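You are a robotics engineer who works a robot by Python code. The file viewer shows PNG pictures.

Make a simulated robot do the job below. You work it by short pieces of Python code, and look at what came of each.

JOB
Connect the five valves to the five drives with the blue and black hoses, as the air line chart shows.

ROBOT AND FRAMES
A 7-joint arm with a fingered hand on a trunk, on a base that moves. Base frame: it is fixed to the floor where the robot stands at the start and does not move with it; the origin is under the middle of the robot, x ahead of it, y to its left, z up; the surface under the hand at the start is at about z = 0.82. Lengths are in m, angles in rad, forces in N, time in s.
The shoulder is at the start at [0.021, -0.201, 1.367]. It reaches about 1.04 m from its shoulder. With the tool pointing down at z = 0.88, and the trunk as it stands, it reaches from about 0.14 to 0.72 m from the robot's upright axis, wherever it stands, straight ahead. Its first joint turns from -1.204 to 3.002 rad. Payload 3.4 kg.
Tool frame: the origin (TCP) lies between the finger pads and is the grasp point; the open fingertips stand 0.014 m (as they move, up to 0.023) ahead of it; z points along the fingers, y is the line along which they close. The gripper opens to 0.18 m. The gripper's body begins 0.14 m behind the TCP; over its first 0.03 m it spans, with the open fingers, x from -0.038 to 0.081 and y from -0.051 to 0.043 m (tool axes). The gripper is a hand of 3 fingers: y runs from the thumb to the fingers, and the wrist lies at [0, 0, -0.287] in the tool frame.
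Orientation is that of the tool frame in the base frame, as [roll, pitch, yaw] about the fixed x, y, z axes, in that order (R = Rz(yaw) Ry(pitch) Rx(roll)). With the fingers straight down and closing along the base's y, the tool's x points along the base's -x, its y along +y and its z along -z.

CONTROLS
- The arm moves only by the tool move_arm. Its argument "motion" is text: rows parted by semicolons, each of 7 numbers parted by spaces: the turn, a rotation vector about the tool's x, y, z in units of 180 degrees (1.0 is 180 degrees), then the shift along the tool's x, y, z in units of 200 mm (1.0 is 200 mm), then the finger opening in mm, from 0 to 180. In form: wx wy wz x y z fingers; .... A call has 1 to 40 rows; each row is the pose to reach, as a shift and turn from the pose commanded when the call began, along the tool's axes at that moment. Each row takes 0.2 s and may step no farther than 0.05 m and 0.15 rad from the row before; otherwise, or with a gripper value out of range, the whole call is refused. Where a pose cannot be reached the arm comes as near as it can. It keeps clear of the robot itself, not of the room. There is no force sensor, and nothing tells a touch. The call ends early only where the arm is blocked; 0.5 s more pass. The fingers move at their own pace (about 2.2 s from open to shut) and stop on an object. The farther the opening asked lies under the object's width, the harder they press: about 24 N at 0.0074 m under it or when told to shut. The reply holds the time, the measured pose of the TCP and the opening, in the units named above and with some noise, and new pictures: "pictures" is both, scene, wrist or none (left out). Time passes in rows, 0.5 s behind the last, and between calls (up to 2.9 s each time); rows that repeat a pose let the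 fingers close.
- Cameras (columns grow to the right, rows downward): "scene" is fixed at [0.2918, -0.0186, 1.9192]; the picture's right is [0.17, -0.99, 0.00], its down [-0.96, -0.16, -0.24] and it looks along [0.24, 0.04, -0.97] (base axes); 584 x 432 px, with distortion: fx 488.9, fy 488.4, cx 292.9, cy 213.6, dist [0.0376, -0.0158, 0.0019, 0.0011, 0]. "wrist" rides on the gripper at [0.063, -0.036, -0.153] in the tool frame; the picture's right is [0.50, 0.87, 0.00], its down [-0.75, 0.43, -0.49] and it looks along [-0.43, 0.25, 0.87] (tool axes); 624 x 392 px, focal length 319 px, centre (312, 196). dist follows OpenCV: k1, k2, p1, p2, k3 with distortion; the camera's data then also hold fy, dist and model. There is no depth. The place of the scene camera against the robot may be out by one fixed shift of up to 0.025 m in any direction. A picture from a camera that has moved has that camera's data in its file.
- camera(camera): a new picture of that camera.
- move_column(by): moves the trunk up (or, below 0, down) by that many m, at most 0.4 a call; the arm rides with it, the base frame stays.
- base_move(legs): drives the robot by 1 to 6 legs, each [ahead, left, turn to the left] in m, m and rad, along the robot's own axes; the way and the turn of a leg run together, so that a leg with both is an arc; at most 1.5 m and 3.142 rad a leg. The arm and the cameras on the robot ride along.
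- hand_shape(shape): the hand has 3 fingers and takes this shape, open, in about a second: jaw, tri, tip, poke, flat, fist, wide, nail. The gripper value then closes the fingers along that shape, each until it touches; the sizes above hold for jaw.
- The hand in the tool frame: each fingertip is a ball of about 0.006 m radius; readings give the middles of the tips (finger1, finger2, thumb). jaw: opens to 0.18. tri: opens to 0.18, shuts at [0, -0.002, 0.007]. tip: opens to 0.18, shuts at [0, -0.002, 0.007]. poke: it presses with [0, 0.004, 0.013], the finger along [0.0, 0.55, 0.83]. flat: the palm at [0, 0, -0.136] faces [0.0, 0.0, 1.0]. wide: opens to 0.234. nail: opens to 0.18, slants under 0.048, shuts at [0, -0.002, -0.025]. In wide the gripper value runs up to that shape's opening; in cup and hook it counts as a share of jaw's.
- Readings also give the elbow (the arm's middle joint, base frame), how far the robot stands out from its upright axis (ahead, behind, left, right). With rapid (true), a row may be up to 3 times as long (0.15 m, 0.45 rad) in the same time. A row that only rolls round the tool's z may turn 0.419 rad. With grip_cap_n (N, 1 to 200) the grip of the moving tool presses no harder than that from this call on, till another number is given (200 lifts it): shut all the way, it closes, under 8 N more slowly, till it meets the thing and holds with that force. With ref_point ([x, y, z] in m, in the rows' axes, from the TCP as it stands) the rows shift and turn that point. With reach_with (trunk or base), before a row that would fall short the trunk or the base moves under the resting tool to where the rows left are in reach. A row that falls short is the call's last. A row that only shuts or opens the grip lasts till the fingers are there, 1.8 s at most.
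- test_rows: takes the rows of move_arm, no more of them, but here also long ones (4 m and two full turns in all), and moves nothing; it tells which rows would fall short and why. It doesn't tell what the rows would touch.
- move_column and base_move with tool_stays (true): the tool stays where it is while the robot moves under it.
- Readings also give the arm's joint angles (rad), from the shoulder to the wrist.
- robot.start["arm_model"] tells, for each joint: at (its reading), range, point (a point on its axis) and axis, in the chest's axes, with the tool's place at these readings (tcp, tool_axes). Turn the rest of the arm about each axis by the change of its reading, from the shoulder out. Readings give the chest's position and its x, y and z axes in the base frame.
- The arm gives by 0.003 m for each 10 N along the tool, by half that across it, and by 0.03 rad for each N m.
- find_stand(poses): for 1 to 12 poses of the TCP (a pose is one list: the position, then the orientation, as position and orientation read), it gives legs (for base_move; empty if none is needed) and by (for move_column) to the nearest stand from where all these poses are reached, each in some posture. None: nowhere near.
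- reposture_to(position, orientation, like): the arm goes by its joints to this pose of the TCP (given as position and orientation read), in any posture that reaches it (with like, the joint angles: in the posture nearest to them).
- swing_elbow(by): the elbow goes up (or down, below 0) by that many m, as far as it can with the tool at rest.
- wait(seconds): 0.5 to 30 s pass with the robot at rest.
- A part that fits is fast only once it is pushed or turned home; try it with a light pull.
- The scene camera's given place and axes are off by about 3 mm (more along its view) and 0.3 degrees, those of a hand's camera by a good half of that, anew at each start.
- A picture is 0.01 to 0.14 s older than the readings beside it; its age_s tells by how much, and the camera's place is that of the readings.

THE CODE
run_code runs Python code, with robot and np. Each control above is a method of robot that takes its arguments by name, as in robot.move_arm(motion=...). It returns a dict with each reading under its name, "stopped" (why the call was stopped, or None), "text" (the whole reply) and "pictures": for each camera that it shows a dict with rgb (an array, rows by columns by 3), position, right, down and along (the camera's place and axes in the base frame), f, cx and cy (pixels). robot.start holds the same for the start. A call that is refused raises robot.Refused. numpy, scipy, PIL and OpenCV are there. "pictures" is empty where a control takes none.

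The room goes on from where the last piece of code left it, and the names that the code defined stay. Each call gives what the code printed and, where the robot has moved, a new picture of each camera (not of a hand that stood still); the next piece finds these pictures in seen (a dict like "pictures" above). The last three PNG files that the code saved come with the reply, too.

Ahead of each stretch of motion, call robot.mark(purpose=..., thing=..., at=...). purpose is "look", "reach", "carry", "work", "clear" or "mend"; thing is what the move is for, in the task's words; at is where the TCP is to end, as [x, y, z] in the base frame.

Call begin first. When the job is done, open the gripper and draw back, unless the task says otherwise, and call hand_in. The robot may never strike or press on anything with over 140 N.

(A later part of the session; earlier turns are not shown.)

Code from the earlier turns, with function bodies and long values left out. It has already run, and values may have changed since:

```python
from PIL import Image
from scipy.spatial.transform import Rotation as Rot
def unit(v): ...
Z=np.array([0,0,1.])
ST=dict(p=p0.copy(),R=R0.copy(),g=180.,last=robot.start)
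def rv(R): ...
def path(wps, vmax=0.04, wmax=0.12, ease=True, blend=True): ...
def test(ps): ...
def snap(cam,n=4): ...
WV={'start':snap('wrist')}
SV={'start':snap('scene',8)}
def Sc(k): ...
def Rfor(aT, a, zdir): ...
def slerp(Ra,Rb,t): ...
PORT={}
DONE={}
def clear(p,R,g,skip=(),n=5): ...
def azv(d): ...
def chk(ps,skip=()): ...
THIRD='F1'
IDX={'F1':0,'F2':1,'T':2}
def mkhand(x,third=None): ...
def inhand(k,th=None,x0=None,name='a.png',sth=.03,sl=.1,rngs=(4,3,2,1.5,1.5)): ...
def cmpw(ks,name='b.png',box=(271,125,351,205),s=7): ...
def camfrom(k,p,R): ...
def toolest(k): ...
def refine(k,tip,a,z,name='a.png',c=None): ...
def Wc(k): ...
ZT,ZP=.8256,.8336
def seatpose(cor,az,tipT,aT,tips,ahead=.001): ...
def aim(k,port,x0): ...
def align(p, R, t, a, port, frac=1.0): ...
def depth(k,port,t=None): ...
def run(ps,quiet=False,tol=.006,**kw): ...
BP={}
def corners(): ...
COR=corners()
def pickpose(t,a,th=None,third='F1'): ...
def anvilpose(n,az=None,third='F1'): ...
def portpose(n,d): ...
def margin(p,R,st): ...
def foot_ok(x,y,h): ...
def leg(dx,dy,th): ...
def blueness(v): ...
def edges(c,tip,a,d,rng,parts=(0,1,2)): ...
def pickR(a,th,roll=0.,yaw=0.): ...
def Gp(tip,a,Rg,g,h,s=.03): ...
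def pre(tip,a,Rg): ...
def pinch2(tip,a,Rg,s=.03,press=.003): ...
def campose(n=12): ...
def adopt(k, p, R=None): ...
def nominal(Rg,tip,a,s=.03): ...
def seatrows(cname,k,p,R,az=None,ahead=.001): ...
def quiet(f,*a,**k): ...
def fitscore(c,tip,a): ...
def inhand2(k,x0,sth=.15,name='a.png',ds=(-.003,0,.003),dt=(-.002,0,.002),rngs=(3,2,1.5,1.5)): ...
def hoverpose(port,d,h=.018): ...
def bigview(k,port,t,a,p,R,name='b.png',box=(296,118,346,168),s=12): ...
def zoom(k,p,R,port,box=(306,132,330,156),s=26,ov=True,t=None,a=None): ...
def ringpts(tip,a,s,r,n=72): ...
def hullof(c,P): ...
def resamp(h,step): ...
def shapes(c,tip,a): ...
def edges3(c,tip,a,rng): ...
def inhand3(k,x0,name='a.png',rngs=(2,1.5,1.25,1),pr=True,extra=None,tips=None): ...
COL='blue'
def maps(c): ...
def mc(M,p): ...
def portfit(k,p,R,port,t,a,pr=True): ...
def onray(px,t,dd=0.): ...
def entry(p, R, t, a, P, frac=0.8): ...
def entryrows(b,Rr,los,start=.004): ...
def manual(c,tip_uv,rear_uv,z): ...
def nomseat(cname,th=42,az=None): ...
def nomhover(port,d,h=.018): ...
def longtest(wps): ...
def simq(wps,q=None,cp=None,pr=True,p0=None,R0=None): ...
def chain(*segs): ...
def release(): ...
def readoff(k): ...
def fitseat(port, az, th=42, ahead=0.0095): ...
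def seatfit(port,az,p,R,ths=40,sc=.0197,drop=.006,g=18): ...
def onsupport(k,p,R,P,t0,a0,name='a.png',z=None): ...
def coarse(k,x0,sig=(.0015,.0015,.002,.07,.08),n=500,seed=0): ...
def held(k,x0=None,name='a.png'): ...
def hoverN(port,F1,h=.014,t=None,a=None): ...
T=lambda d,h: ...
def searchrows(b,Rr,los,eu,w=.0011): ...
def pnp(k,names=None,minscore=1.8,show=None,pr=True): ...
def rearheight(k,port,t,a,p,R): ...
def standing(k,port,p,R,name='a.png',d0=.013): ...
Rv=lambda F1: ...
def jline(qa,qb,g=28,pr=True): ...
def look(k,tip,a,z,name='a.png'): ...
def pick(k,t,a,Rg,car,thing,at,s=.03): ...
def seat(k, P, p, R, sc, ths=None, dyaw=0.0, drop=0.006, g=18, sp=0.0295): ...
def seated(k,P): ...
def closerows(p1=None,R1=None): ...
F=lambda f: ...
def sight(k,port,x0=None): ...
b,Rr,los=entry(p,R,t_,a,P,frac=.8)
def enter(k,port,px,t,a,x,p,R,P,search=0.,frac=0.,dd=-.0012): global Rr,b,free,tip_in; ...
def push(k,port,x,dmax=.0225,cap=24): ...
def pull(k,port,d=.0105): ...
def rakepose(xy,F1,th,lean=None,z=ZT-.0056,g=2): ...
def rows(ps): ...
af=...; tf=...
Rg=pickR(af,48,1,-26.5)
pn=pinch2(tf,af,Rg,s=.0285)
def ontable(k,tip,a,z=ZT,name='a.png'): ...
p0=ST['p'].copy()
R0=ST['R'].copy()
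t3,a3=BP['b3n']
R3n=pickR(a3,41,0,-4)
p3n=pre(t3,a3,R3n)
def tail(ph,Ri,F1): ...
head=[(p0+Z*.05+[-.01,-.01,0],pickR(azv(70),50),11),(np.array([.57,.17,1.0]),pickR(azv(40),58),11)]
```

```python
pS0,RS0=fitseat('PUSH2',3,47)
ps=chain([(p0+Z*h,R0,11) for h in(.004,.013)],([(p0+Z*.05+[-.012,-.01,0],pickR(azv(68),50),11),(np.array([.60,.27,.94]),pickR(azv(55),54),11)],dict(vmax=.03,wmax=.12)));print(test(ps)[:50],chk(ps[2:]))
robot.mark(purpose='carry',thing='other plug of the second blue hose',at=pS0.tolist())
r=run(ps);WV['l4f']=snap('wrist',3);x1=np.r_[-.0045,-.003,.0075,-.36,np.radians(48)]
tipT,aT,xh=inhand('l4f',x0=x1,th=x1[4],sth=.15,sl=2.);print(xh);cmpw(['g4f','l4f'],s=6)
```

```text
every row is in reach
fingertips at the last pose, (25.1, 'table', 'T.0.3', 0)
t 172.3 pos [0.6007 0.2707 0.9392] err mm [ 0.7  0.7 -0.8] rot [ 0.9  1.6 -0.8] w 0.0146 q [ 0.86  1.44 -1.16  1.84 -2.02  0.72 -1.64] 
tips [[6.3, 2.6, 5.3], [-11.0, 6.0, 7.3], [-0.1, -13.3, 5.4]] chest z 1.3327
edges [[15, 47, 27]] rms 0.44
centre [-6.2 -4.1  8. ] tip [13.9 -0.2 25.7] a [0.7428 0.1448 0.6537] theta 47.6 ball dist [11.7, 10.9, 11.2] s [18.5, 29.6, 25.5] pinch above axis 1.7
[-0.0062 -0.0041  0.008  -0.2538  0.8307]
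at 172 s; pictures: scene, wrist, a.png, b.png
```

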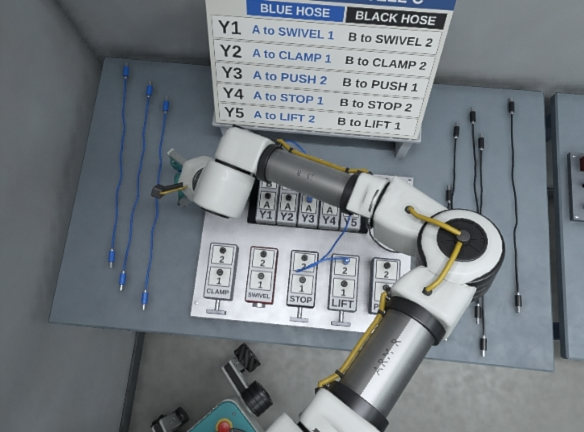

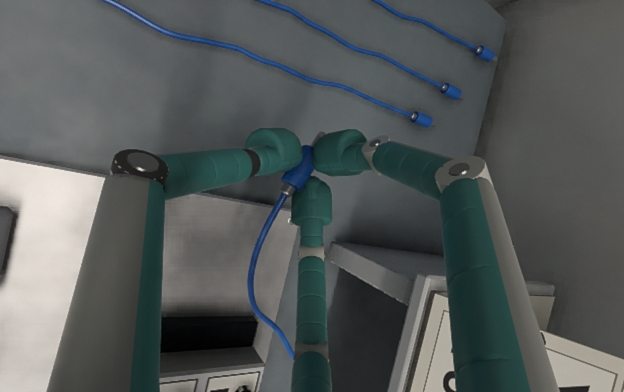

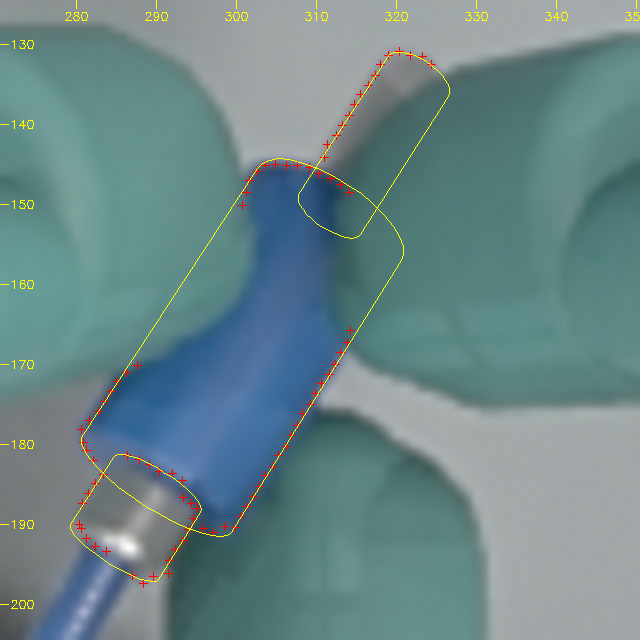

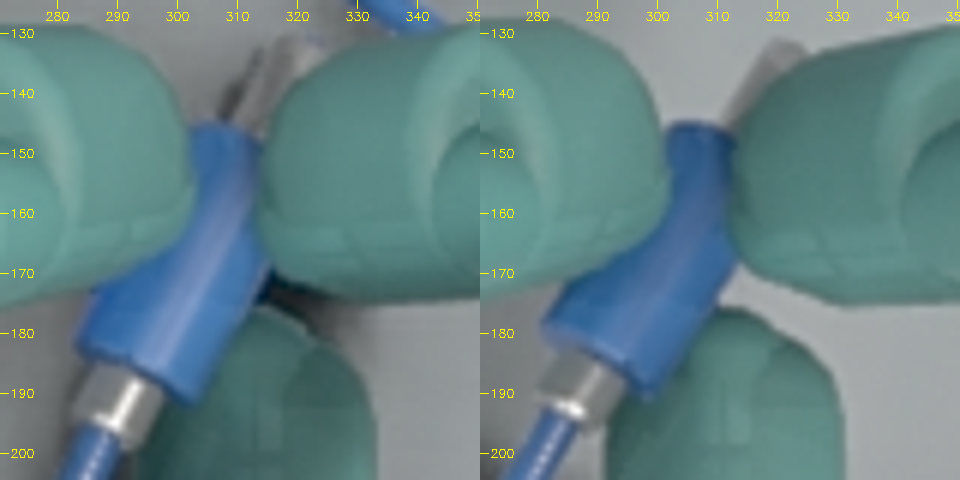

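```python
def overP(P,az,ths,tipT,aT,sc=.0205,h=.012):
    a=azv(az);up=np.arccos(aT[2])-np.radians(ths);R=Rfor(aT,a*np.cos(up)+Z*np.sin(up),-Z);return P+Z*(.0057+h)-R@(tipT-aT*sc),R
def Rskew(az,th):
    # hand orientation from pickR, with the hand's own azimuth
    return pickR(azv(az),th)
RS0=Rskew(5,47);pS0=PORT['PUSH2']+Z*.0177-RS0@(tipT-aT*.0205)
ps=path([(np.array([.565,.15,1.01]),Rskew(35,58),11),(np.array([.55,-.04,1.025]),Rskew(20,58),11),(np.array([.50,-.165,.98]),Rskew(8,52),11),(pS0+Z*.025,RS0,11),(pS0,RS0,11)],vmax=.035,wmax=.12)
s=test(ps);print(len(ps),s[:100],chk(ps))
if s.startswith('every'):
    r=run(ps);WV['a4f']=snap('wrist');tipT,aT,xh=inhand('a4f',x0=xh,th=xh[4],sth=.15,sl=2.,name=None);p,R,obs=pnp('a4f',minscore=1.5);print(xh,R@aT);cmpw(['l4f','a4f'],s=6)
```

```text
18 every row is in reach
fingertips at the last pose, as now bent (base frame): [[0.483, -0.183, 0.9],  (13.6, 'fPUSH2', 'T.0.0', 17)
t 177.2 pos [ 0.476  -0.1842  0.9004] err mm [1.4 0.  1.4] rot [ 3.   1.2 -2.3] w 0.015 q [ 1.46  2.56 -2.14  2.32 -2.79  0.56 -0.88] 
tips [[6.3, 2.6, 5.3], [-11.0, 6.0, 7.3], [-0.1, -13.3, 5.4]] chest z 1.3236
edges [[2, 46, 28]] rms 0.42
centre [-6.1 -4.   7. ] tip [13.2  1.5 25. ] a [0.718  0.2029 0.6658] theta 47.4 ball dist [10.8, 11.0, 11.2] s [17.9, 28.3, 25.6] pinch above axis 0.9
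rings ['LIFT1', 'PUSH1'] res 0.1 vs cmd [ 0.  -1.   1.2] [ 1.5  1.5 -1.4]
[-0.0061 -0.004   0.007  -0.1864  0.8267] [0.9637 0.2669 0.0053]
at 177 s; pictures: scene, wrist, b.png
```

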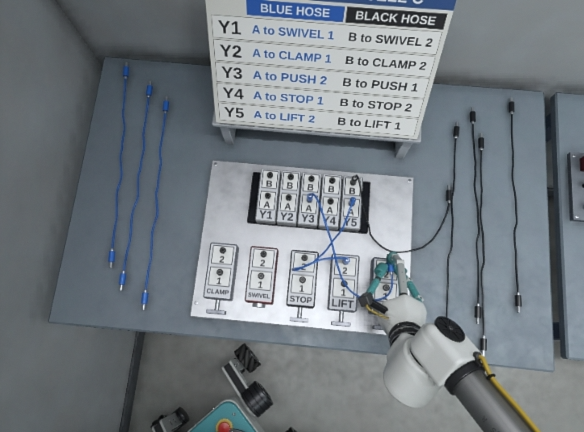

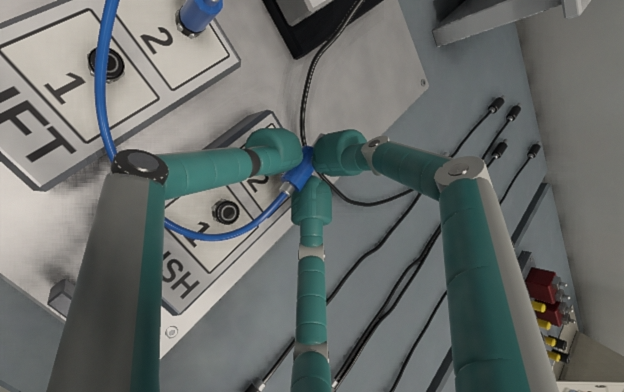

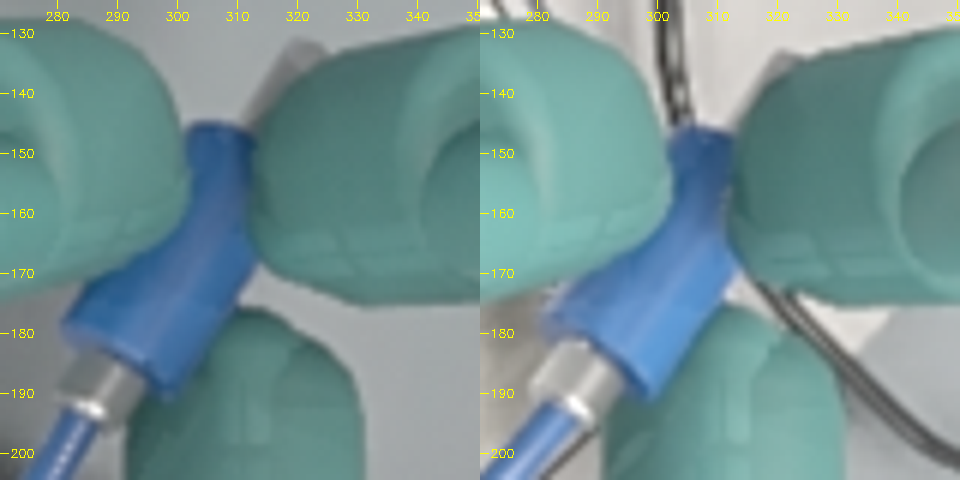

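```python
P=PORT['PUSH2'];ps=seat('a4f',P,p,R,.0195,ths=42.5);s=test(ps);print(s[:100],clear(ps[-1][0]+p-ST['p'],*ps[-1][1:],n=3))
if s.startswith('every'):
    robot.mark(purpose='work',thing='seat the blue plug in the fingers',at=ps[-1][0].tolist())
    r=run(ps);WV['s4f']=snap('wrist');tw,aw,p,R=seated('s4f',P)
```

```text
az 15.5 pinch s 26.9 back 1.6
would fall short: row 2, 3, 4, 5 (row 2: joint 2, 5 at its end (1 is at the shoulder); short by 0.00 [(-0.5, 'PUSH', 'F2.0.0'), (-0.0, 'fPUSH2', 'T.0.0'), (16.9, 'fPUSH1', 'T.0.5')]
at 177 s; pictures: scene, wrist
```

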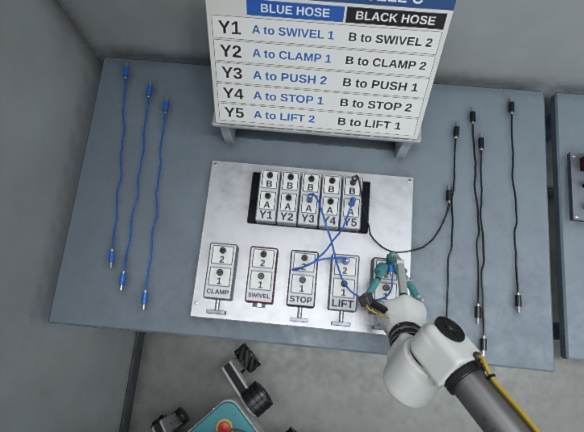

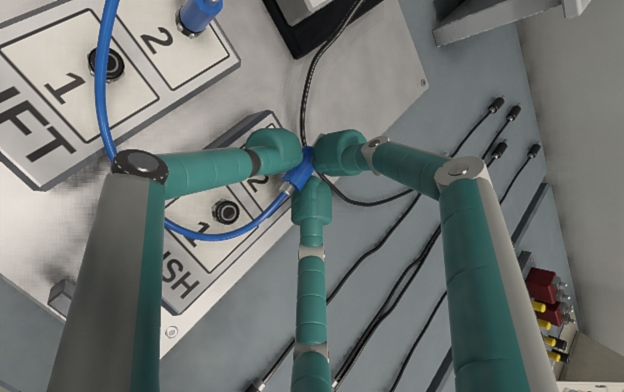

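```python
def seat(k,P,p,R,sc,haz=None,ths=41,drop=.006,g=18,sp=.0295):
    # haz: the hand's azimuth, ths: its slope; P: support point, sc: station of the plug that is to lie over it
    if haz is None: haz=np.degrees(np.arctan2(R[1,2],R[0,2]))
    RS=pickR(azv(haz),ths);a=unit((RS@aT)*[1,1,0]);s_=.026 if (RS@aT)[2]>0 else .015
    pS=P+a*(sc-s_)+Z*.0057-RS@(tipT-aT*s_);tp=WV[k]['tips'];s0=np.mean([(tipT-tp[i])@aT for i in range(3) if i!=IDX[THIRD]]);back=np.clip(sp-.001-s0,-.003,.003)
    pS=pS+(ST['p']-p);RS=ST['R']@R.T@RS;print('hand az',round(haz,1),'plug',np.round(RS@aT,2),'pinch s',round(s0*1e3,1),'back',round(back*1e3,1))
    return [((ST['p']+pS)/2*[0,0,1]+pS*[1,1,0],slerp(ST['R'],RS,.6),11),(pS+Z*.0005,RS,11),(pS-Z*.002,RS,11),(pS-Z*drop-a*back,RS,g),(pS-Z*drop-a*back,RS,g)]
for haz,ths in((12,42),(14,42),(14,43),(16,43),(16,44)):
    ps=seat('a4f',P,p,R,.019,haz,ths);s=test(ps);print(s[:70].split('\n')[0],clear(ps[-1][0]+p-ST['p'],*ps[-1][1:],n=3))
    if s.startswith('every'): break
if s.startswith('every'):
    robot.mark(purpose='work',thing='seat the blue plug in the fingers',at=ps[-1][0].tolist())
    r=run(ps);WV['s4f']=snap('wrist');tw,aw,p,R=seated('s4f',P)
```

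```text
hand az 12 plug [0.92 0.38 0.09] pinch s 26.9 back 1.6
would fall short: row 1, 2, 3, 4, 5 (row 1: joint 2, 5 at its end (1 i [(0.0, 'fPUSH2', 'T.0.0'), (1.8, 'PUSH', 'T.0.0'), (11.7, 'fPUSH1', 'T.0.7')]
hand az 14 plug [0.9  0.42 0.09] pinch s 26.9 back 1.6
would fall short: row 2, 3, 4, 5 (row 2: joint 2, 5 at its end (1 is a [(0.1, 'fPUSH2', 'T.0.0'), (1.8, 'PUSH', 'T.0.0'), (10.3, 'fPUSH1', 'T.0.7')]
hand az 14 plug [0.91 0.42 0.08] pinch s 26.9 back 1.6
would fall short: row 2, 3, 4, 5 (row 2: joint 2, 5 at its end (1 is a [(0.1, 'fPUSH2', 'T.0.0'), (1.9, 'PUSH', 'T.0.0'), (10.5, 'fPUSH1', 'T.0.7')]
hand az 16 plug [0.89 0.45 0.08] pinch s 26.9 back 1.6
would fall short: row 4, 5 (row 4: joint 2, 5 at its end (1 is at the  [(0.2, 'fPUSH2', 'T.0.0'), (1.9, 'PUSH', 'T.0.0'), (9.2, 'fPUSH1', 'T.0.7')]
hand az 16 plug [0.89 0.45 0.06] pinch s 26.9 back 1.6
every row is in reach [(0.2, 'fPUSH2', 'T.0.0'), (1.9, 'PUSH', 'T.0.0'), (9.4, 'fPUSH1', 'T.0.7')]
t 178.7 pos [ 0.4731 -0.1846  0.8821] err mm [0.8 0.6 3.1] rot [3.7 0.2 6. ] w 0.0182 q [ 1.45  2.57 -2.21  2.21 -2.88  0.27 -0.97] 
tips [[11.3, 6.9, 6.5], [-12.4, 6.5, 7.2], [-0.1, -13.3, 5.4]] chest z 1.3241
rings ['LIFT1', 'PUSH1'] res 0.0 vs cmd [-0.  -0.5  2.8] [ 3.9 -0.9  4.7]
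edges [[0, 59, 28]] rms 0.27
az 23.8 pitch -3.0 support at s,left [20.7  1.2] balls s,left,up [[17.2, -1.3, 11.1], [31.6, -10.9, -5.1], [29.5, 12.3, -3.2]]
hand az 16.4
at 179 s; pictures: scene, wrist, a.png
```

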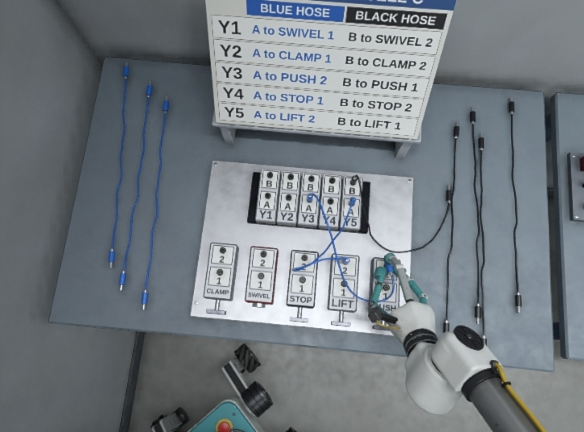

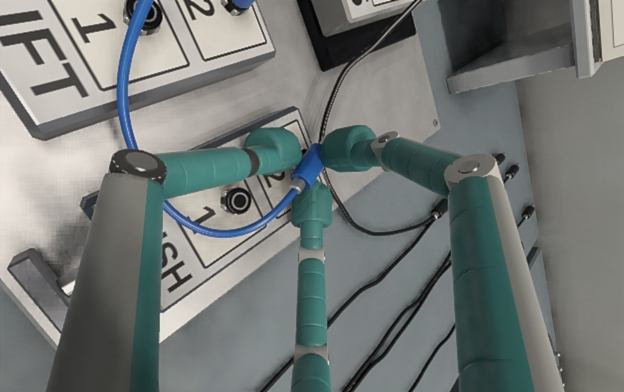

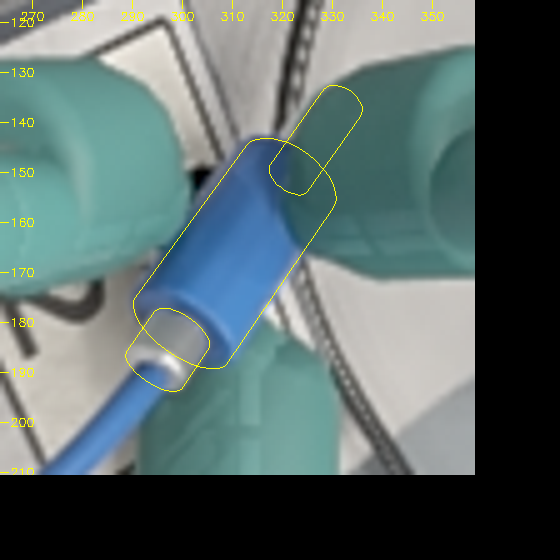

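```python
p0=ST['p'].copy();R0=ST['R'].copy();p1=p0-Z*.0014
tN,aN=mkhand(np.r_[.0005,0,.0065,-.08,np.radians(18)])
ph,Ri=hoverN('PUSH2',-20,.011);ph=ph-np.array([0,-.0008,.0012])
for dth in(0,.6,1.2):
    R1=Rot.from_rotvec(np.cross(Z,azv(16))*np.radians(dth)).as_matrix()@R0
    cl=[(p1,R1,21.5),(p1,R1,11),(p1+Z*.001,R1,0),(p1+Z*.005,R1,0),(p1+Z*.014,R1,0)]
    ps=chain(cl,([(p1+Z*.032,slerp(R1,pickR(azv(-12),62),.3),0),((p1+ph)/2+Z*.03,pickR(azv(-12),62),0),(ph+Z*.008,slerp(pickR(azv(-12),62),Ri,.9),0),(ph,Ri,0)],dict(vmax=.03,wmax=.12)))
    s=test(ps);print(len(ps),s[:90].split('\n')[0],chk(ps[5:]),clear(ph-Z*.03,Ri,8,skip=('fPUSH2','PUSH'),n=1))
    if s.startswith('every'): break
if s.startswith('every'):
    run(ps[:1],quiet=True);robot.mark(purpose='carry',thing='other plug of the second blue hose',at=ph.tolist())
    r=run(ps[1:],grip_cap_n=12);t,a,x,p,R,P=sight('h4f','PUSH2',np.r_[.0005,0,.0065,-.08,np.radians(18)])
```

```text
19 every row is in reach (13.9, 'fPUSH2', 'T.0.0', 0) [(27.4, 'fPUSH1', 'F2.0.2')]
t 185.3 pos [ 0.4831 -0.1811  0.9128] err mm [ 0.7 -0.  -0.7] rot [-0.2  2.3 -0.6] w 0.0174 q [ 1.11  1.99 -1.74  1.59 -1.21  1.27 -1.44] 
tips [[10.0, 4.6, 6.8], [-8.4, 3.7, 5.2], [0.1, -9.9, 5.3]] chest z 1.3222
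h4f n [16, 30, 31, 11] res [0.07, 0.32, -0.26, 0.5] rms 0.81 tip [ 5.5  0.8 32. ] a [0.153 0.021 0.988] th 8.2 ball [9.4, 10.2, 10.2] s [24.1, 28.5, 27.4]
score 31.7 tip px [316.7 142.9]
rings ['LIFT1', 'PUSH2'] res 0.2 vs cmd [-1.4  0.2 -0.5] [0.2 1.8 0.3]
ring points 22 port shift mm [-0.05 -0.11]
tip-port [-4.7  2.  10.6] axis [-0.168  0.037 -0.985] port px [327.5 131.3]
at 185 s; pictures: scene, wrist, a.png
```

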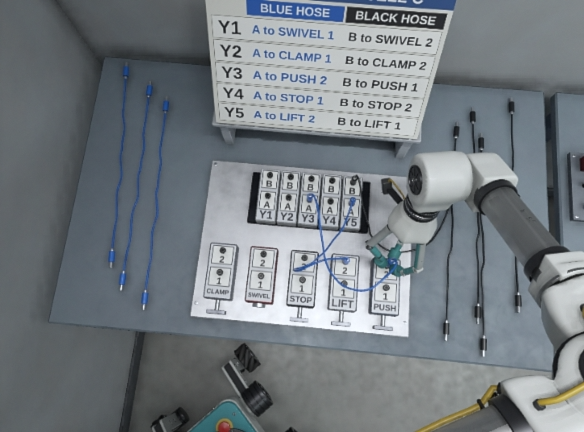

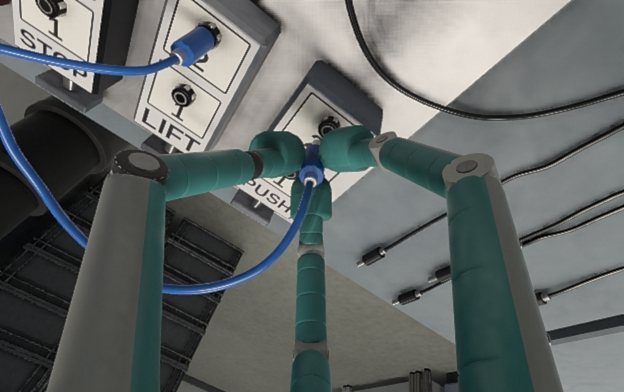

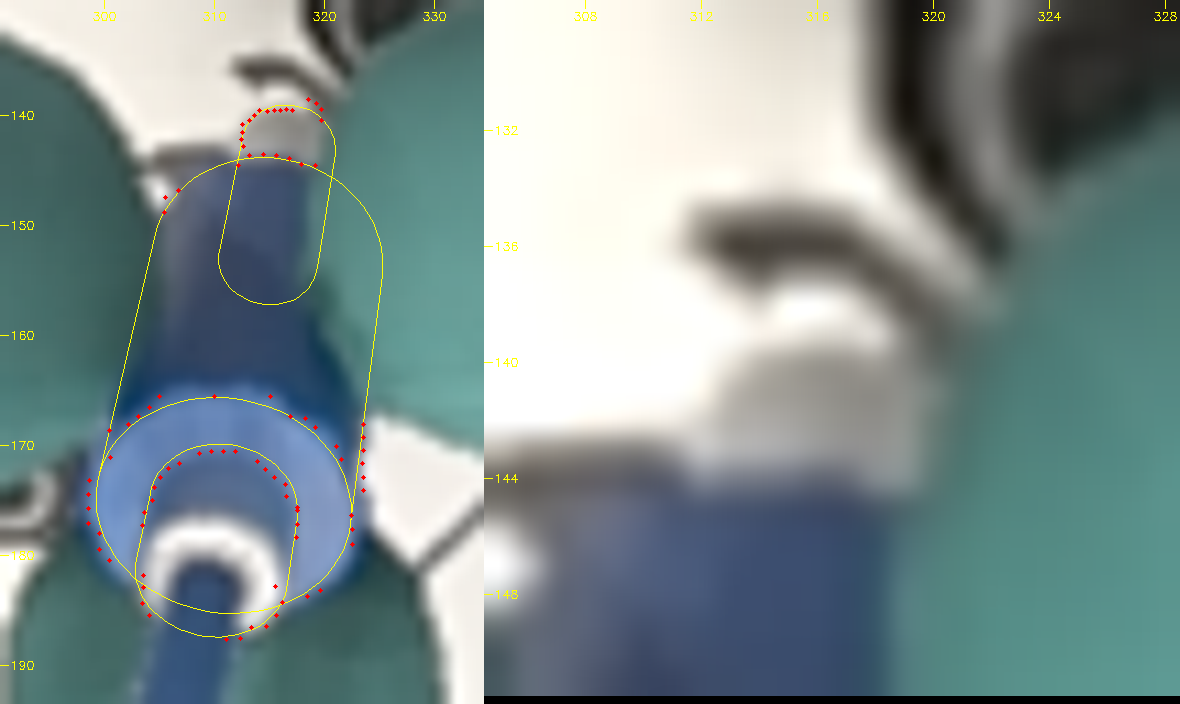

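```python
def lineup(k,port,px,t,a,x,p,R,P,frac=.8,h=.005):
    global b,Rr
    t_=onray(px,t,-.0012);b,Rr,los=entry(p,R,t_,a,P,frac=frac);n=max(2,int(np.ceil(np.linalg.norm(rv(ST['R'].T@Rr))/.1)));q=b-los*h
    ps=[(ST['p']+(q-ST['p'])*f+Z*.001*(f<1),slerp(ST['R'],Rr,f),0) for f in np.arange(1,n+1)/n];s=test(chain(ps,[(b-Z*.023,Rr,0)]))
    if not s.startswith('every'): print(s[:200]);return t,a,x,p,R,P
    robot.mark(purpose='work',thing='push the %s plug into %s'%(COL,port),at=(b-Z*.016).tolist())
    run(ps);return sight(k,port,x)
t,a,x,p,R,P=lineup('h4g','PUSH2',(316.6,143.2),t,a,x,p,R,P)
```

```text
t 186.3 pos [ 0.4841 -0.1814  0.9072] err mm [-0.7 -0.4  0. ] rot [ 3.5 -2.1  1.4] w 0.0173 q [ 1.1   2.05 -1.73  1.71 -1.32  1.13 -1.34] 
tips [[10.0, 4.6, 6.8], [-8.4, 3.7, 5.2], [0.1, -9.9, 5.3]] chest z 1.3222
h4g n [18, 28, 19, 19] res [0.08, 0.23, -0.17, 0.12] rms 0.72 tip [ 5.1  0.4 32.9] a [0.143 0.01  0.99 ] th 7.4 ball [9.7, 10.1, 10.1] s [25.1, 29.3, 28.1]
score 33.5 tip px [315.8 142.6]
rings ['STOP1', 'LIFT1', 'PUSH1'] res 0.1 vs cmd [-1.8 -1.  -0.2] [ 2.6 -1.6  1.4]
ring points 2
tip-port [1.2 0.2 3.3] axis [-0.043  0.019 -0.999] port px [315.5 141.5]
at 186 s; pictures: scene, wrist, a.png
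```

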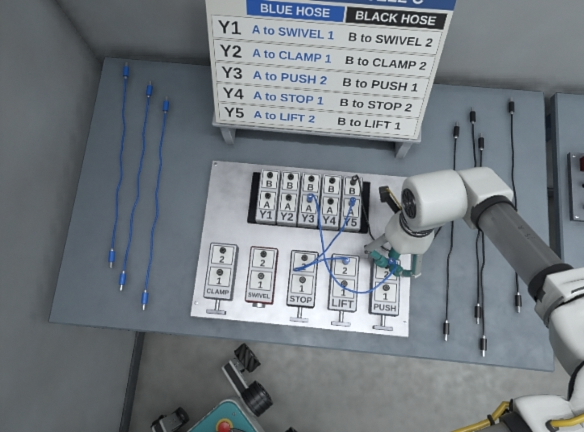

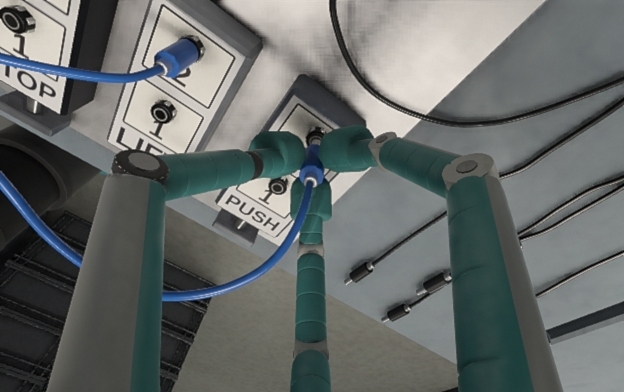

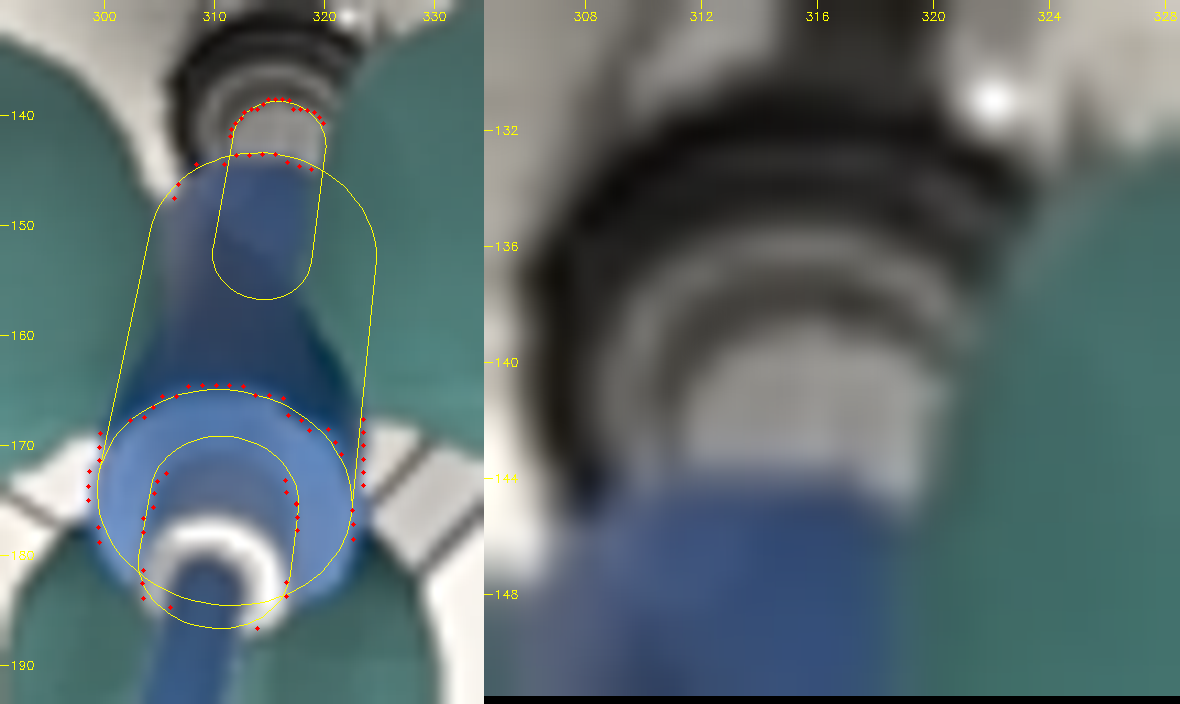

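```python
def insert(k,port,px,t,a,x,p,R,P,search=0.):
    give,dz,x2=enter('i'+k,port,px,t,a,x,p,R,P,search)
    if dz<-.0038 and x2[2]>x[2]-.002:
        push('j'+k,port,x2);return True
    print('NOT SURE IT IS IN');return False
ok=insert('4f','PUSH2',(315.8,142.7),t,a,x,p,R,P)
```

```text
t 187.9 pos [ 0.483  -0.1818  0.8973] err mm [-0.2 -0.3  0.5] rot [ 3.5 -2.1 -0.6] w 0.0177 q [ 1.1   2.04 -1.76  1.7  -1.32  1.1  -1.35] 
tips [[9.1, 5.1, 5.3], [-8.4, 3.7, 5.2], [0.1, -9.9, 5.3]] chest z 1.3223
i4f n [13, 31, 32, 15] res [0.04, 0.45, -0.29, 0.3] rms 0.82 tip [ 5.2  0.2 29.8] a [0.138 0.013 0.99 ] th 7.3 ball [9.0, 10.8, 9.9] s [23.7, 26.2, 25.1]
score 33.2 tip px [315.7 144.1]
give mm [ 0.  -0.2  1.2] plug moved in hand [ 0.1 -0.2 -3.1] tip-port [ 0.2 -0.2 -2.9]
i4f rear disc px [310.5 176.9] depth of pin mm 4.8 miss 1.6
NOT SURE IT IS IN
at 188 s; pictures: scene, wrist, b.png
```

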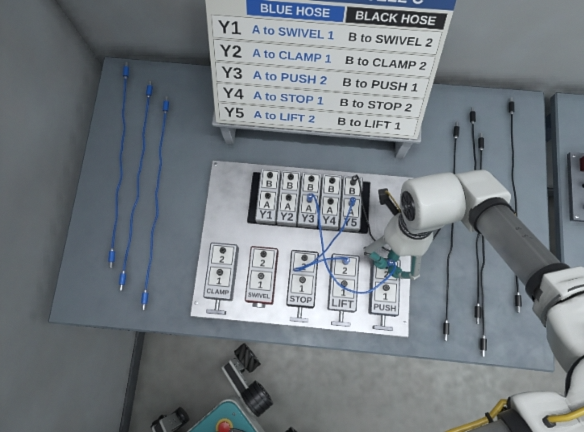

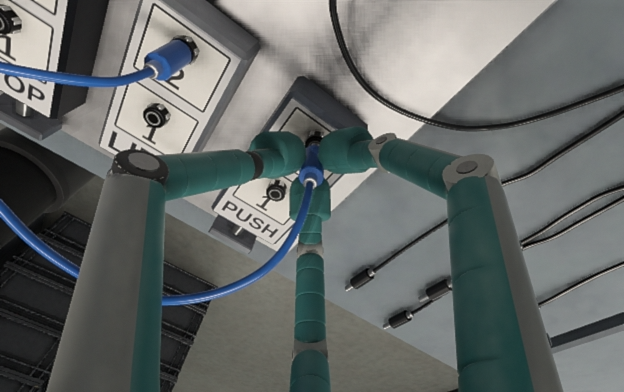

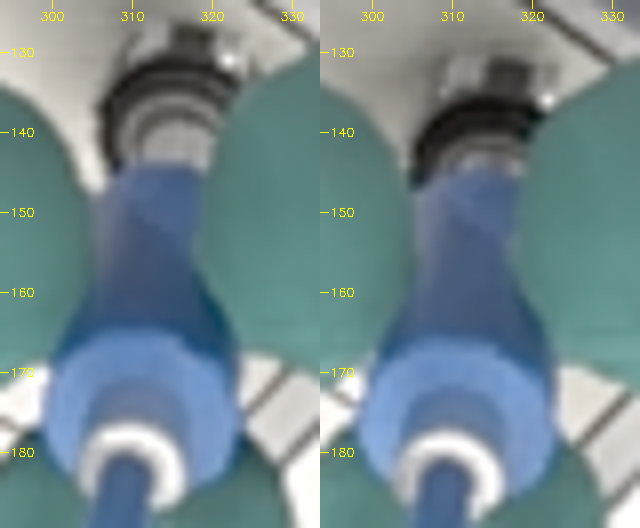

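```python
push('j4f','PUSH2',x-[0,0,.0012,0,0]);Image.open('b.png').save('a.png');pull('k4f','PUSH2')
```

```text
t 189.4 pos [ 0.4823 -0.1808  0.8868] err mm [-0.9  0.7  6.5] rot [ 3.5 -2.1 -0.6] w 0.0179 q [ 1.12  2.02 -1.79  1.68 -1.32  1.09 -1.35] 
tips [[7.6, 7.1, 4.0], [-8.2, 2.2, 4.2], [0.2, -9.6, 4.1]] chest z 1.3228
j4f n [15, 37, 32, 11] res [0.38, 0.08, -0.44, 0.5] rms 0.89 tip [ 5.  -0.6 27.2] a [ 0.151 -0.022  0.988] th 6.9 ball [9.5, 9.8, 9.6] s [22.7, 24.8, 23.4]
score 33.1 tip px [314.3 145.2]
give mm [0.2 1.3 6.3] tip-port [  0.5   2.  -11.7]
j4f rear disc px [310.6 180.5] depth of pin mm 14.3 miss 0.9
pull: give mm [-0.7 -0.1 -3.1]
at 190 s; pictures: scene, wrist, a.png, b.png
```

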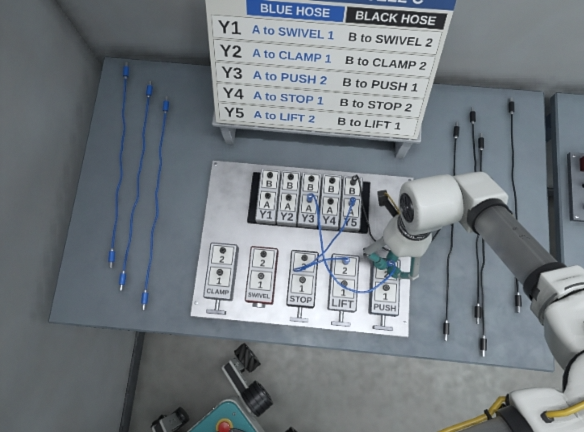

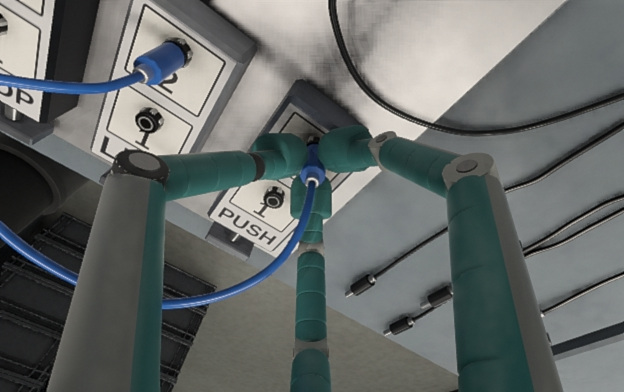

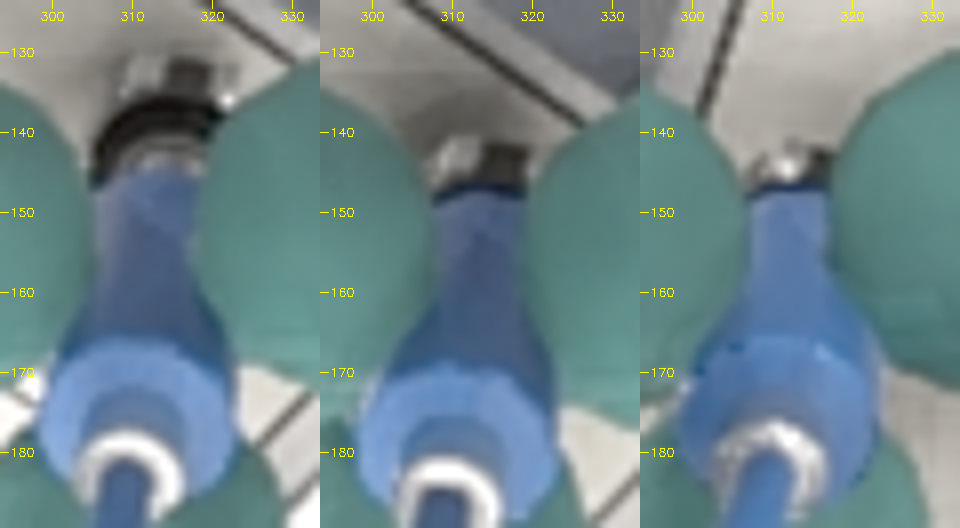

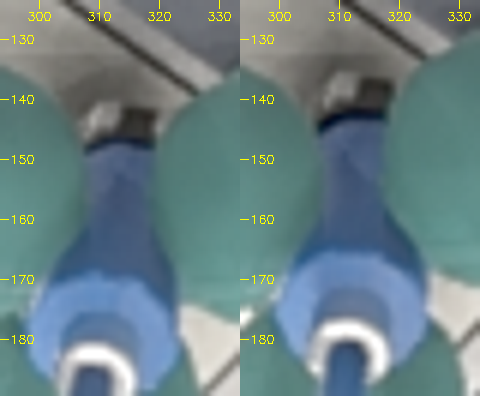

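```python
DONE['PUSH2']='blue'
SV['k4f']=snap('scene',6);cs=Sc('k4f');t3,a3=refine('k4f',*BP['b3n'],ZT,c=cs,name=None);R3n=pickR(a3,41,0,-5);p3n=pre(t3,a3,R3n)
p0,R0=ST['p'].copy(),ST['R'].copy()
Wgo=[(p0+Z*.10,R0,28),(np.array([.51,-.02,1.03]),pickR(azv(275),75),28),(np.array([.44,.2,1.0]),pickR(azv(210),58),28),(p3n+[.025,0,.06],R3n,26),(p3n,R3n,26)]
go=chain(release(),(Wgo,dict(vmax=.04,wmax=.14)));print(len(go),test(go)[:100],chk(go[6:]));simq(Wgo)
pS,RS=fitseat('CLAMP2',198,41);print(clear(pS-Z*.007,RS,21,n=4))
for F1 in(300,330,350):
  for th in(7,18):
    tN,aN=mkhand(np.r_[.0005,0,.0065,-.06,np.radians(th)]);ph,Ri=hoverN('STOP1',F1)
    W=Wgo+[(pS,RS,11),(np.array([.45,.10,.97]),pickR(azv(260),70),0),(ph,Ri,0),(ph-Z*.04,Ri,0)];print(F1,th,longtest(W)[:110],np.round(simq(W,pr=False)[0],2))
```

```text
edges [[12, 19, 5]] rms 0.21
plug [0.3079 0.3186 0.8256] [-0.9918 -0.1279  0.    ] moved mm [ 0.2 -0.1] deg -1.3
30 every row is in reach
fingertips at the last pose, as now bent (base frame): [[0.336, 0.322, 0.859], (18.6, 'table', 'T.0.3', 23)
[ 1.09  2.14 -1.54  1.75 -1.29  1.33 -1.35] err 0.0 elbow [ 0.25 -0.35  1.41]
[ 0.85  1.76 -0.96  1.96 -1.64  1.65  0.49] err 0.0 elbow [ 0.37 -0.27  1.36]
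[ 1.26  1.08 -1.38  1.44 -1.35  1.9   1.77] err 0.0 elbow [ 0.47 -0.07  1.26]
[ 1.14  0.84 -1.54  1.11 -0.96  1.63  2.02] err 0.0 elbow [0.46 0.01 1.2 ]
[ 1.06  0.8  -1.58  1.09 -0.97  1.53  1.97] err 0.0 elbow [0.45 0.02 1.18]
[(0.2, 'CLAMP', 'T.0.0'), (3.2, 'fCLAMP2', 'T.0.0'), (10.8, 'chart', 'body'), (30.8, 'valves', 'T.1.3')]
300 7 every row is in reach /9 [ 1.49  1.9  -1.99  2.02 -1.63  1.11 -0.09]
300 18 every row is in reach /9 [ 1.51  1.96 -2.06  1.91 -1.38  1.03 -0.39]
330 7 every row is in reach /10 [ 1.46  1.84 -1.95  2.   -1.63  1.17 -0.56]
330 18 every row is in reach /10 [ 1.45  1.83 -1.99  1.84 -1.37  1.17 -0.82]
350 7 every row is in reach /10 [ 1.44  1.8  -1.93  2.01 -1.66  1.21 -0.86]
350 18 every row is in reach /10 [ 1.42  1.75 -1.95  1.83 -1.42  1.25 -1.06]
at 190 s; pictures: scene, wrist
```

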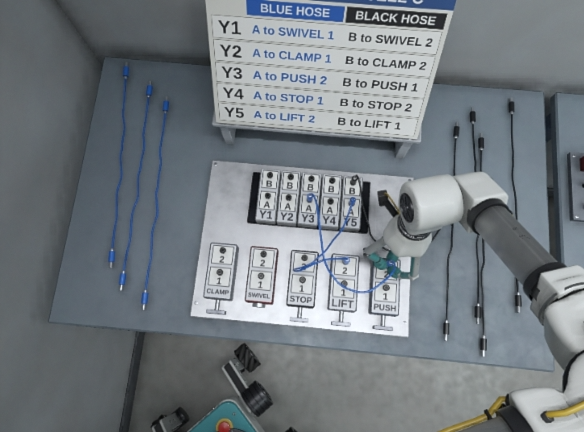

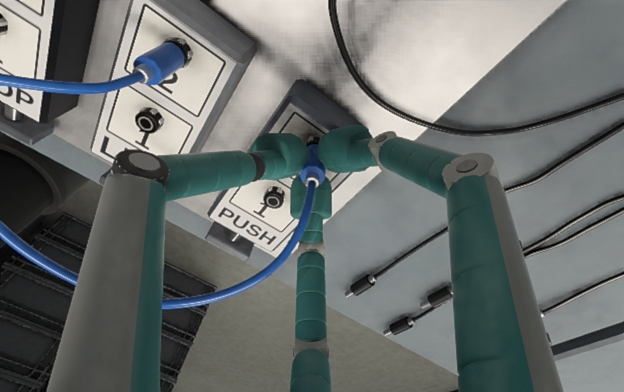

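```python
def leave(go,port,thing,at):
    robot.mark(purpose='clear',thing='%s plug in %s'%(DONE[port],port),at=go[5][0].tolist());run(go[:6],tol=.02,quiet=True)
    robot.mark(purpose='reach',thing=thing,at=np.array(at).tolist());return run(go[6:])
leave(go,'PUSH2','near plug of the third blue hose',Gp(t3,a3,R3n,16,0))
WV['p3']=snap('wrist');t3,a3=look('p3',t3,a3,ZT);print(np.round(readoff('p3')*1e3,1))
```

```text
t 197.7 pos [0.3459 0.3228 0.8544] err mm [-0.7 -0.9  0.6] rot [-0.7  0.3  0.2] w 0.0266 q [ 0.92  0.79 -1.32  1.1  -1.13  1.6   2.03] 
tips [[17.2, 9.8, 7.1], [-17.8, 10.3, 7.4], [0.3, -18.7, 7.4]] chest z 1.3258
edges [[18, 60, 21]] rms 0.5
plug [0.3066 0.321  0.8256] [-0.9941 -0.1089  0.    ] moved mm [-1.3  2. ] deg -1.1
[-0.9 -0.4  0.5]
at 198 s; pictures: scene, wrist, a.png
```

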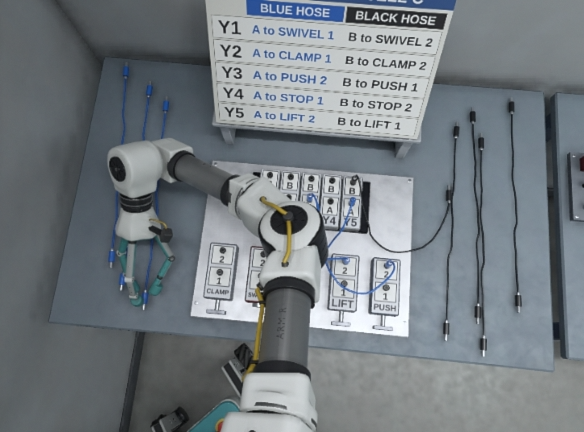

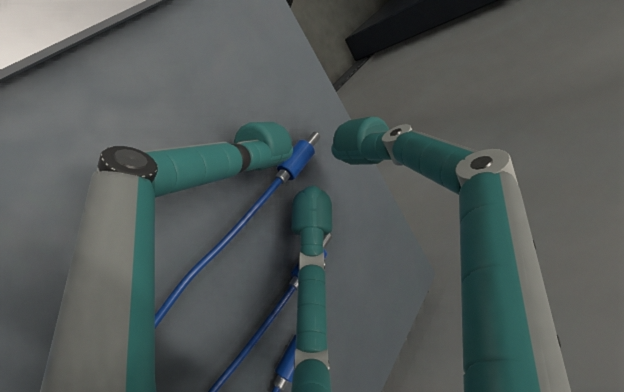

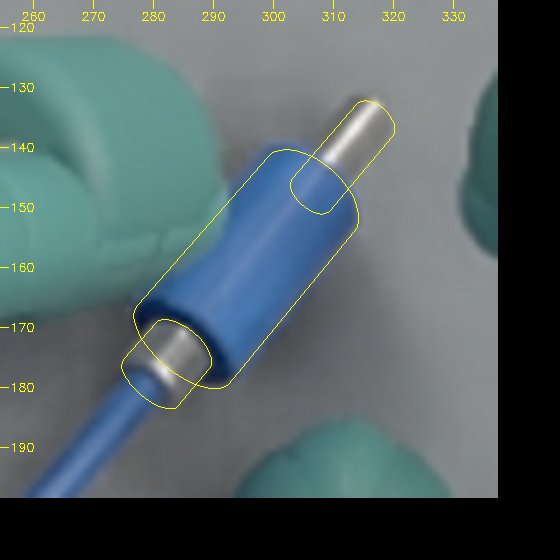

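```python
Rg=pickR(a3,41,0,-5);pS,RS=nomseat('CLAMPFL',41,221);cor=COR['CLAMPFL'][0]
out=pick('3',t3,a3,Rg,lambda p0:[(p0+Z*.055+[.006,-.008,0],Rg,11),(pS+[-.035,.02,.035],slerp(Rg,RS,.8),11),(pS+Z*.012,RS,11)],'near plug of the third blue hose',pS,s=.031)
def doseat(k,P,sc,haz=None,ths=41):
    global tw,aw,p,R
    tp=WV['a'+k]['tips'];s0=np.mean([(tipT-tp[i])@aT for i in range(3) if i!=IDX[THIRD]])
    if not(.025<s0<.033 and abs(np.degrees(xh[4])-ths)<9): print('CHECK before seating');return False
    ps=seat('a'+k,P,p,R,sc,haz,ths,drop=.0072,g=21,sp=.0305);s=test(ps);c_=clear(ps[-1][0]+p-ST['p'],*ps[-1][1:],n=3);print(s[:70].split('\n')[0],c_)
    if not s.startswith('every'): return False
    robot.mark(purpose='work',thing='seat the %s plug in the fingers'%COL,at=ps[-1][0].tolist())
    run(ps);WV['s'+k]=snap('wrist');tw,aw,p,R=seated('s'+k,P);return True
if out: tipT,aT,xh,p,R=out;doseat('3',cor,.028)
```

```text
17 every row is in reach (13.6, 'CLAMP', 'T.0.0', 7)
t 199.4 pos [0.3383 0.3242 0.8344] err mm [ 0.2 -0.2  1.9] rot [-2.   1.8  5.3] w 0.0174 q [ 0.9   0.78 -1.33  1.08 -1.13  1.57  2.02] 
tips [[6.8, 3.7, 5.1], [-9.3, 7.7, 5.6], [-0.4, -10.6, 5.0]] chest z 1.3246
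score 52.0 edges [[0, 40, 24]] rms 0.39
centre [-3.9 -1.3  9.5] tip [13.1  4.9 29.6] a [0.6276 0.2276 0.7445] theta 41.4 ball dist [11.7, 10.4, 10.4] s [22.5, 31.3, 30.3] pinch above axis 2.1
t 202.1 pos [0.4716 0.2011 0.8903] err mm [0.8 2.  0.7] rot [-1.1  4.4 -1.3] w 0.015 q [ 1.24  0.74 -1.72  0.82 -1.31  1.96  1.27] 
tips [[6.8, 3.7, 5.1], [-11.4, 5.4, 6.3], [0.2, -12.4, 5.9]] chest z 1.3255
score 51.0 edges [[0, 38, 32]] rms 0.39
centre [-3.7 -2.3  8.3] tip [11.9  6.1 28.7] a [0.578  0.314  0.7532] theta 41.1 ball dist [11.2, 10.5, 10.7] s [21.5, 30.5, 29.7] pinch above axis -0.2
rings ['CLAMP2'] res 0.1 vs cmd [0.8 0.1 0.6] [-0.5  5.7 -1.6]
hand az -139.3 plug [-0.75 -0.67 -0.  ] pinch s 30.1 back -0.6
every row is in reach [(4.1, 'CLAMP', 'T.0.0'), (10.0, 'fCLAMP2', 'F1.0.0'), (26.8, 'plate', 'F2.0.3')]
t 203.6 pos [0.4705 0.2006 0.871 ] err mm [0.5 1.4 2.3] rot [-0.3  4.6  3.1] w 0.022 q [ 1.22  0.72 -1.73  0.78 -1.32  1.94  1.24] 
tips [[13.8, 8.4, 6.1], [-12.5, 7.9, 6.9], [-0.4, -15.2, 5.7]] chest z 1.3257
rings ['CLAMP1', 'CLAMP2'] res 0.2 vs cmd [0.5 0.4 2. ] [-0.4  3.9  3. ]
edges [[0, 49, 20]] rms 0.66
az -140.6 pitch -7.7 support at s,left [32.9  1.1] balls s,left,up [[21.8, 0.6, 11.6], [33.5, -12.6, -8.0], [35.8, 13.4, -8.3]]
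hand az -138.9
at 204 s; pictures: scene, wrist, b.png, a.png
```

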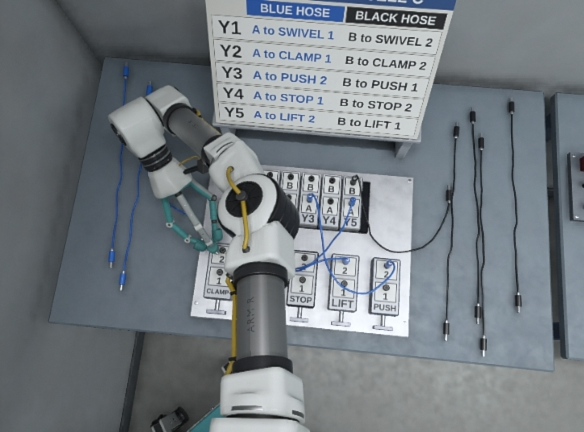

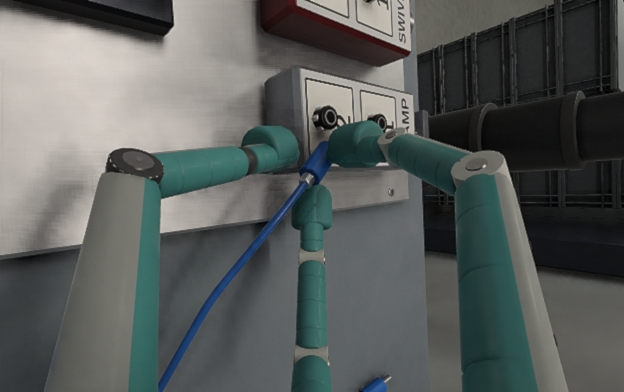

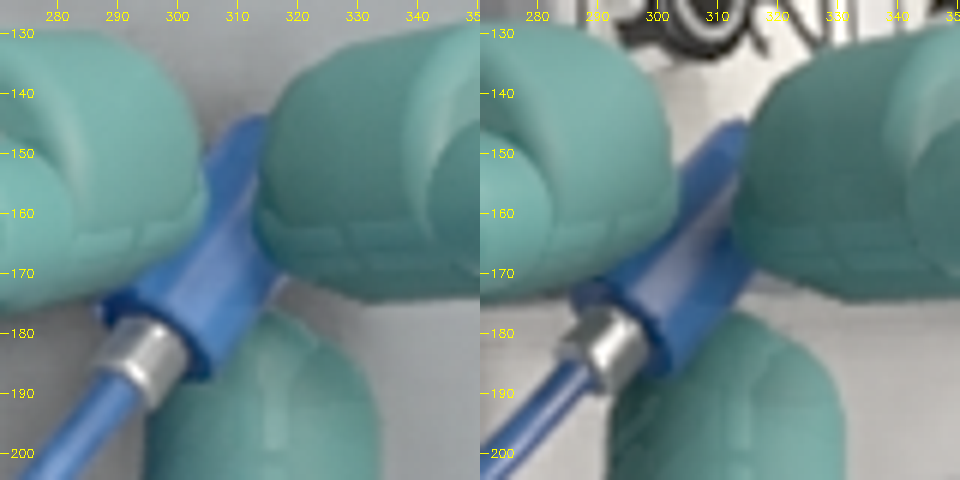

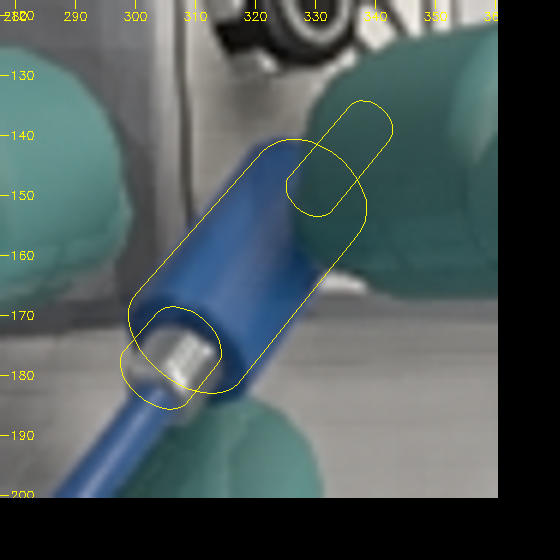

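```python
def seated(k,P):
    p,R,obs=pnp(k,minscore=1.5);c=camfrom(k,p,R);best=None
    for dz in(.005,.008,.011):
      for lat in(-.1,.1):
        t_,a_=mkhand(np.r_[.0015,0,dz,lat,np.radians(40)]);tw,aw=quiet(onsupport,k,p,R,P,t_,a_,name=None);s=fitscore(c,tw,aw)
        if best is None or s>best[0]: best=(s,R.T@(tw-p),R.T@aw)
    tw,aw=onsupport(k,p,R,P,best[1],best[2]);print('score',round(best[0],1),'hand az',np.degrees(np.arctan2(R[1,2],R[0,2])).round(1));return tw,aw,p,R
tw,aw,p,R=seated('s3',cor)
```

```text
rings ['CLAMP1', 'CLAMP2'] res 0.2 vs cmd [0.5 0.4 2. ] [-0.4  3.9  3. ]
edges [[0, 53, 16]] rms 0.48
az -125.0 pitch 11.0 support at s,left [31.6  3.3] balls s,left,up [[15.8, -0.9, 9.5], [36.0, -9.7, -4.8], [31.4, 16.0, -5.7]]
score 51.1 hand az -138.9
at 204 s; pictures: a.png
```

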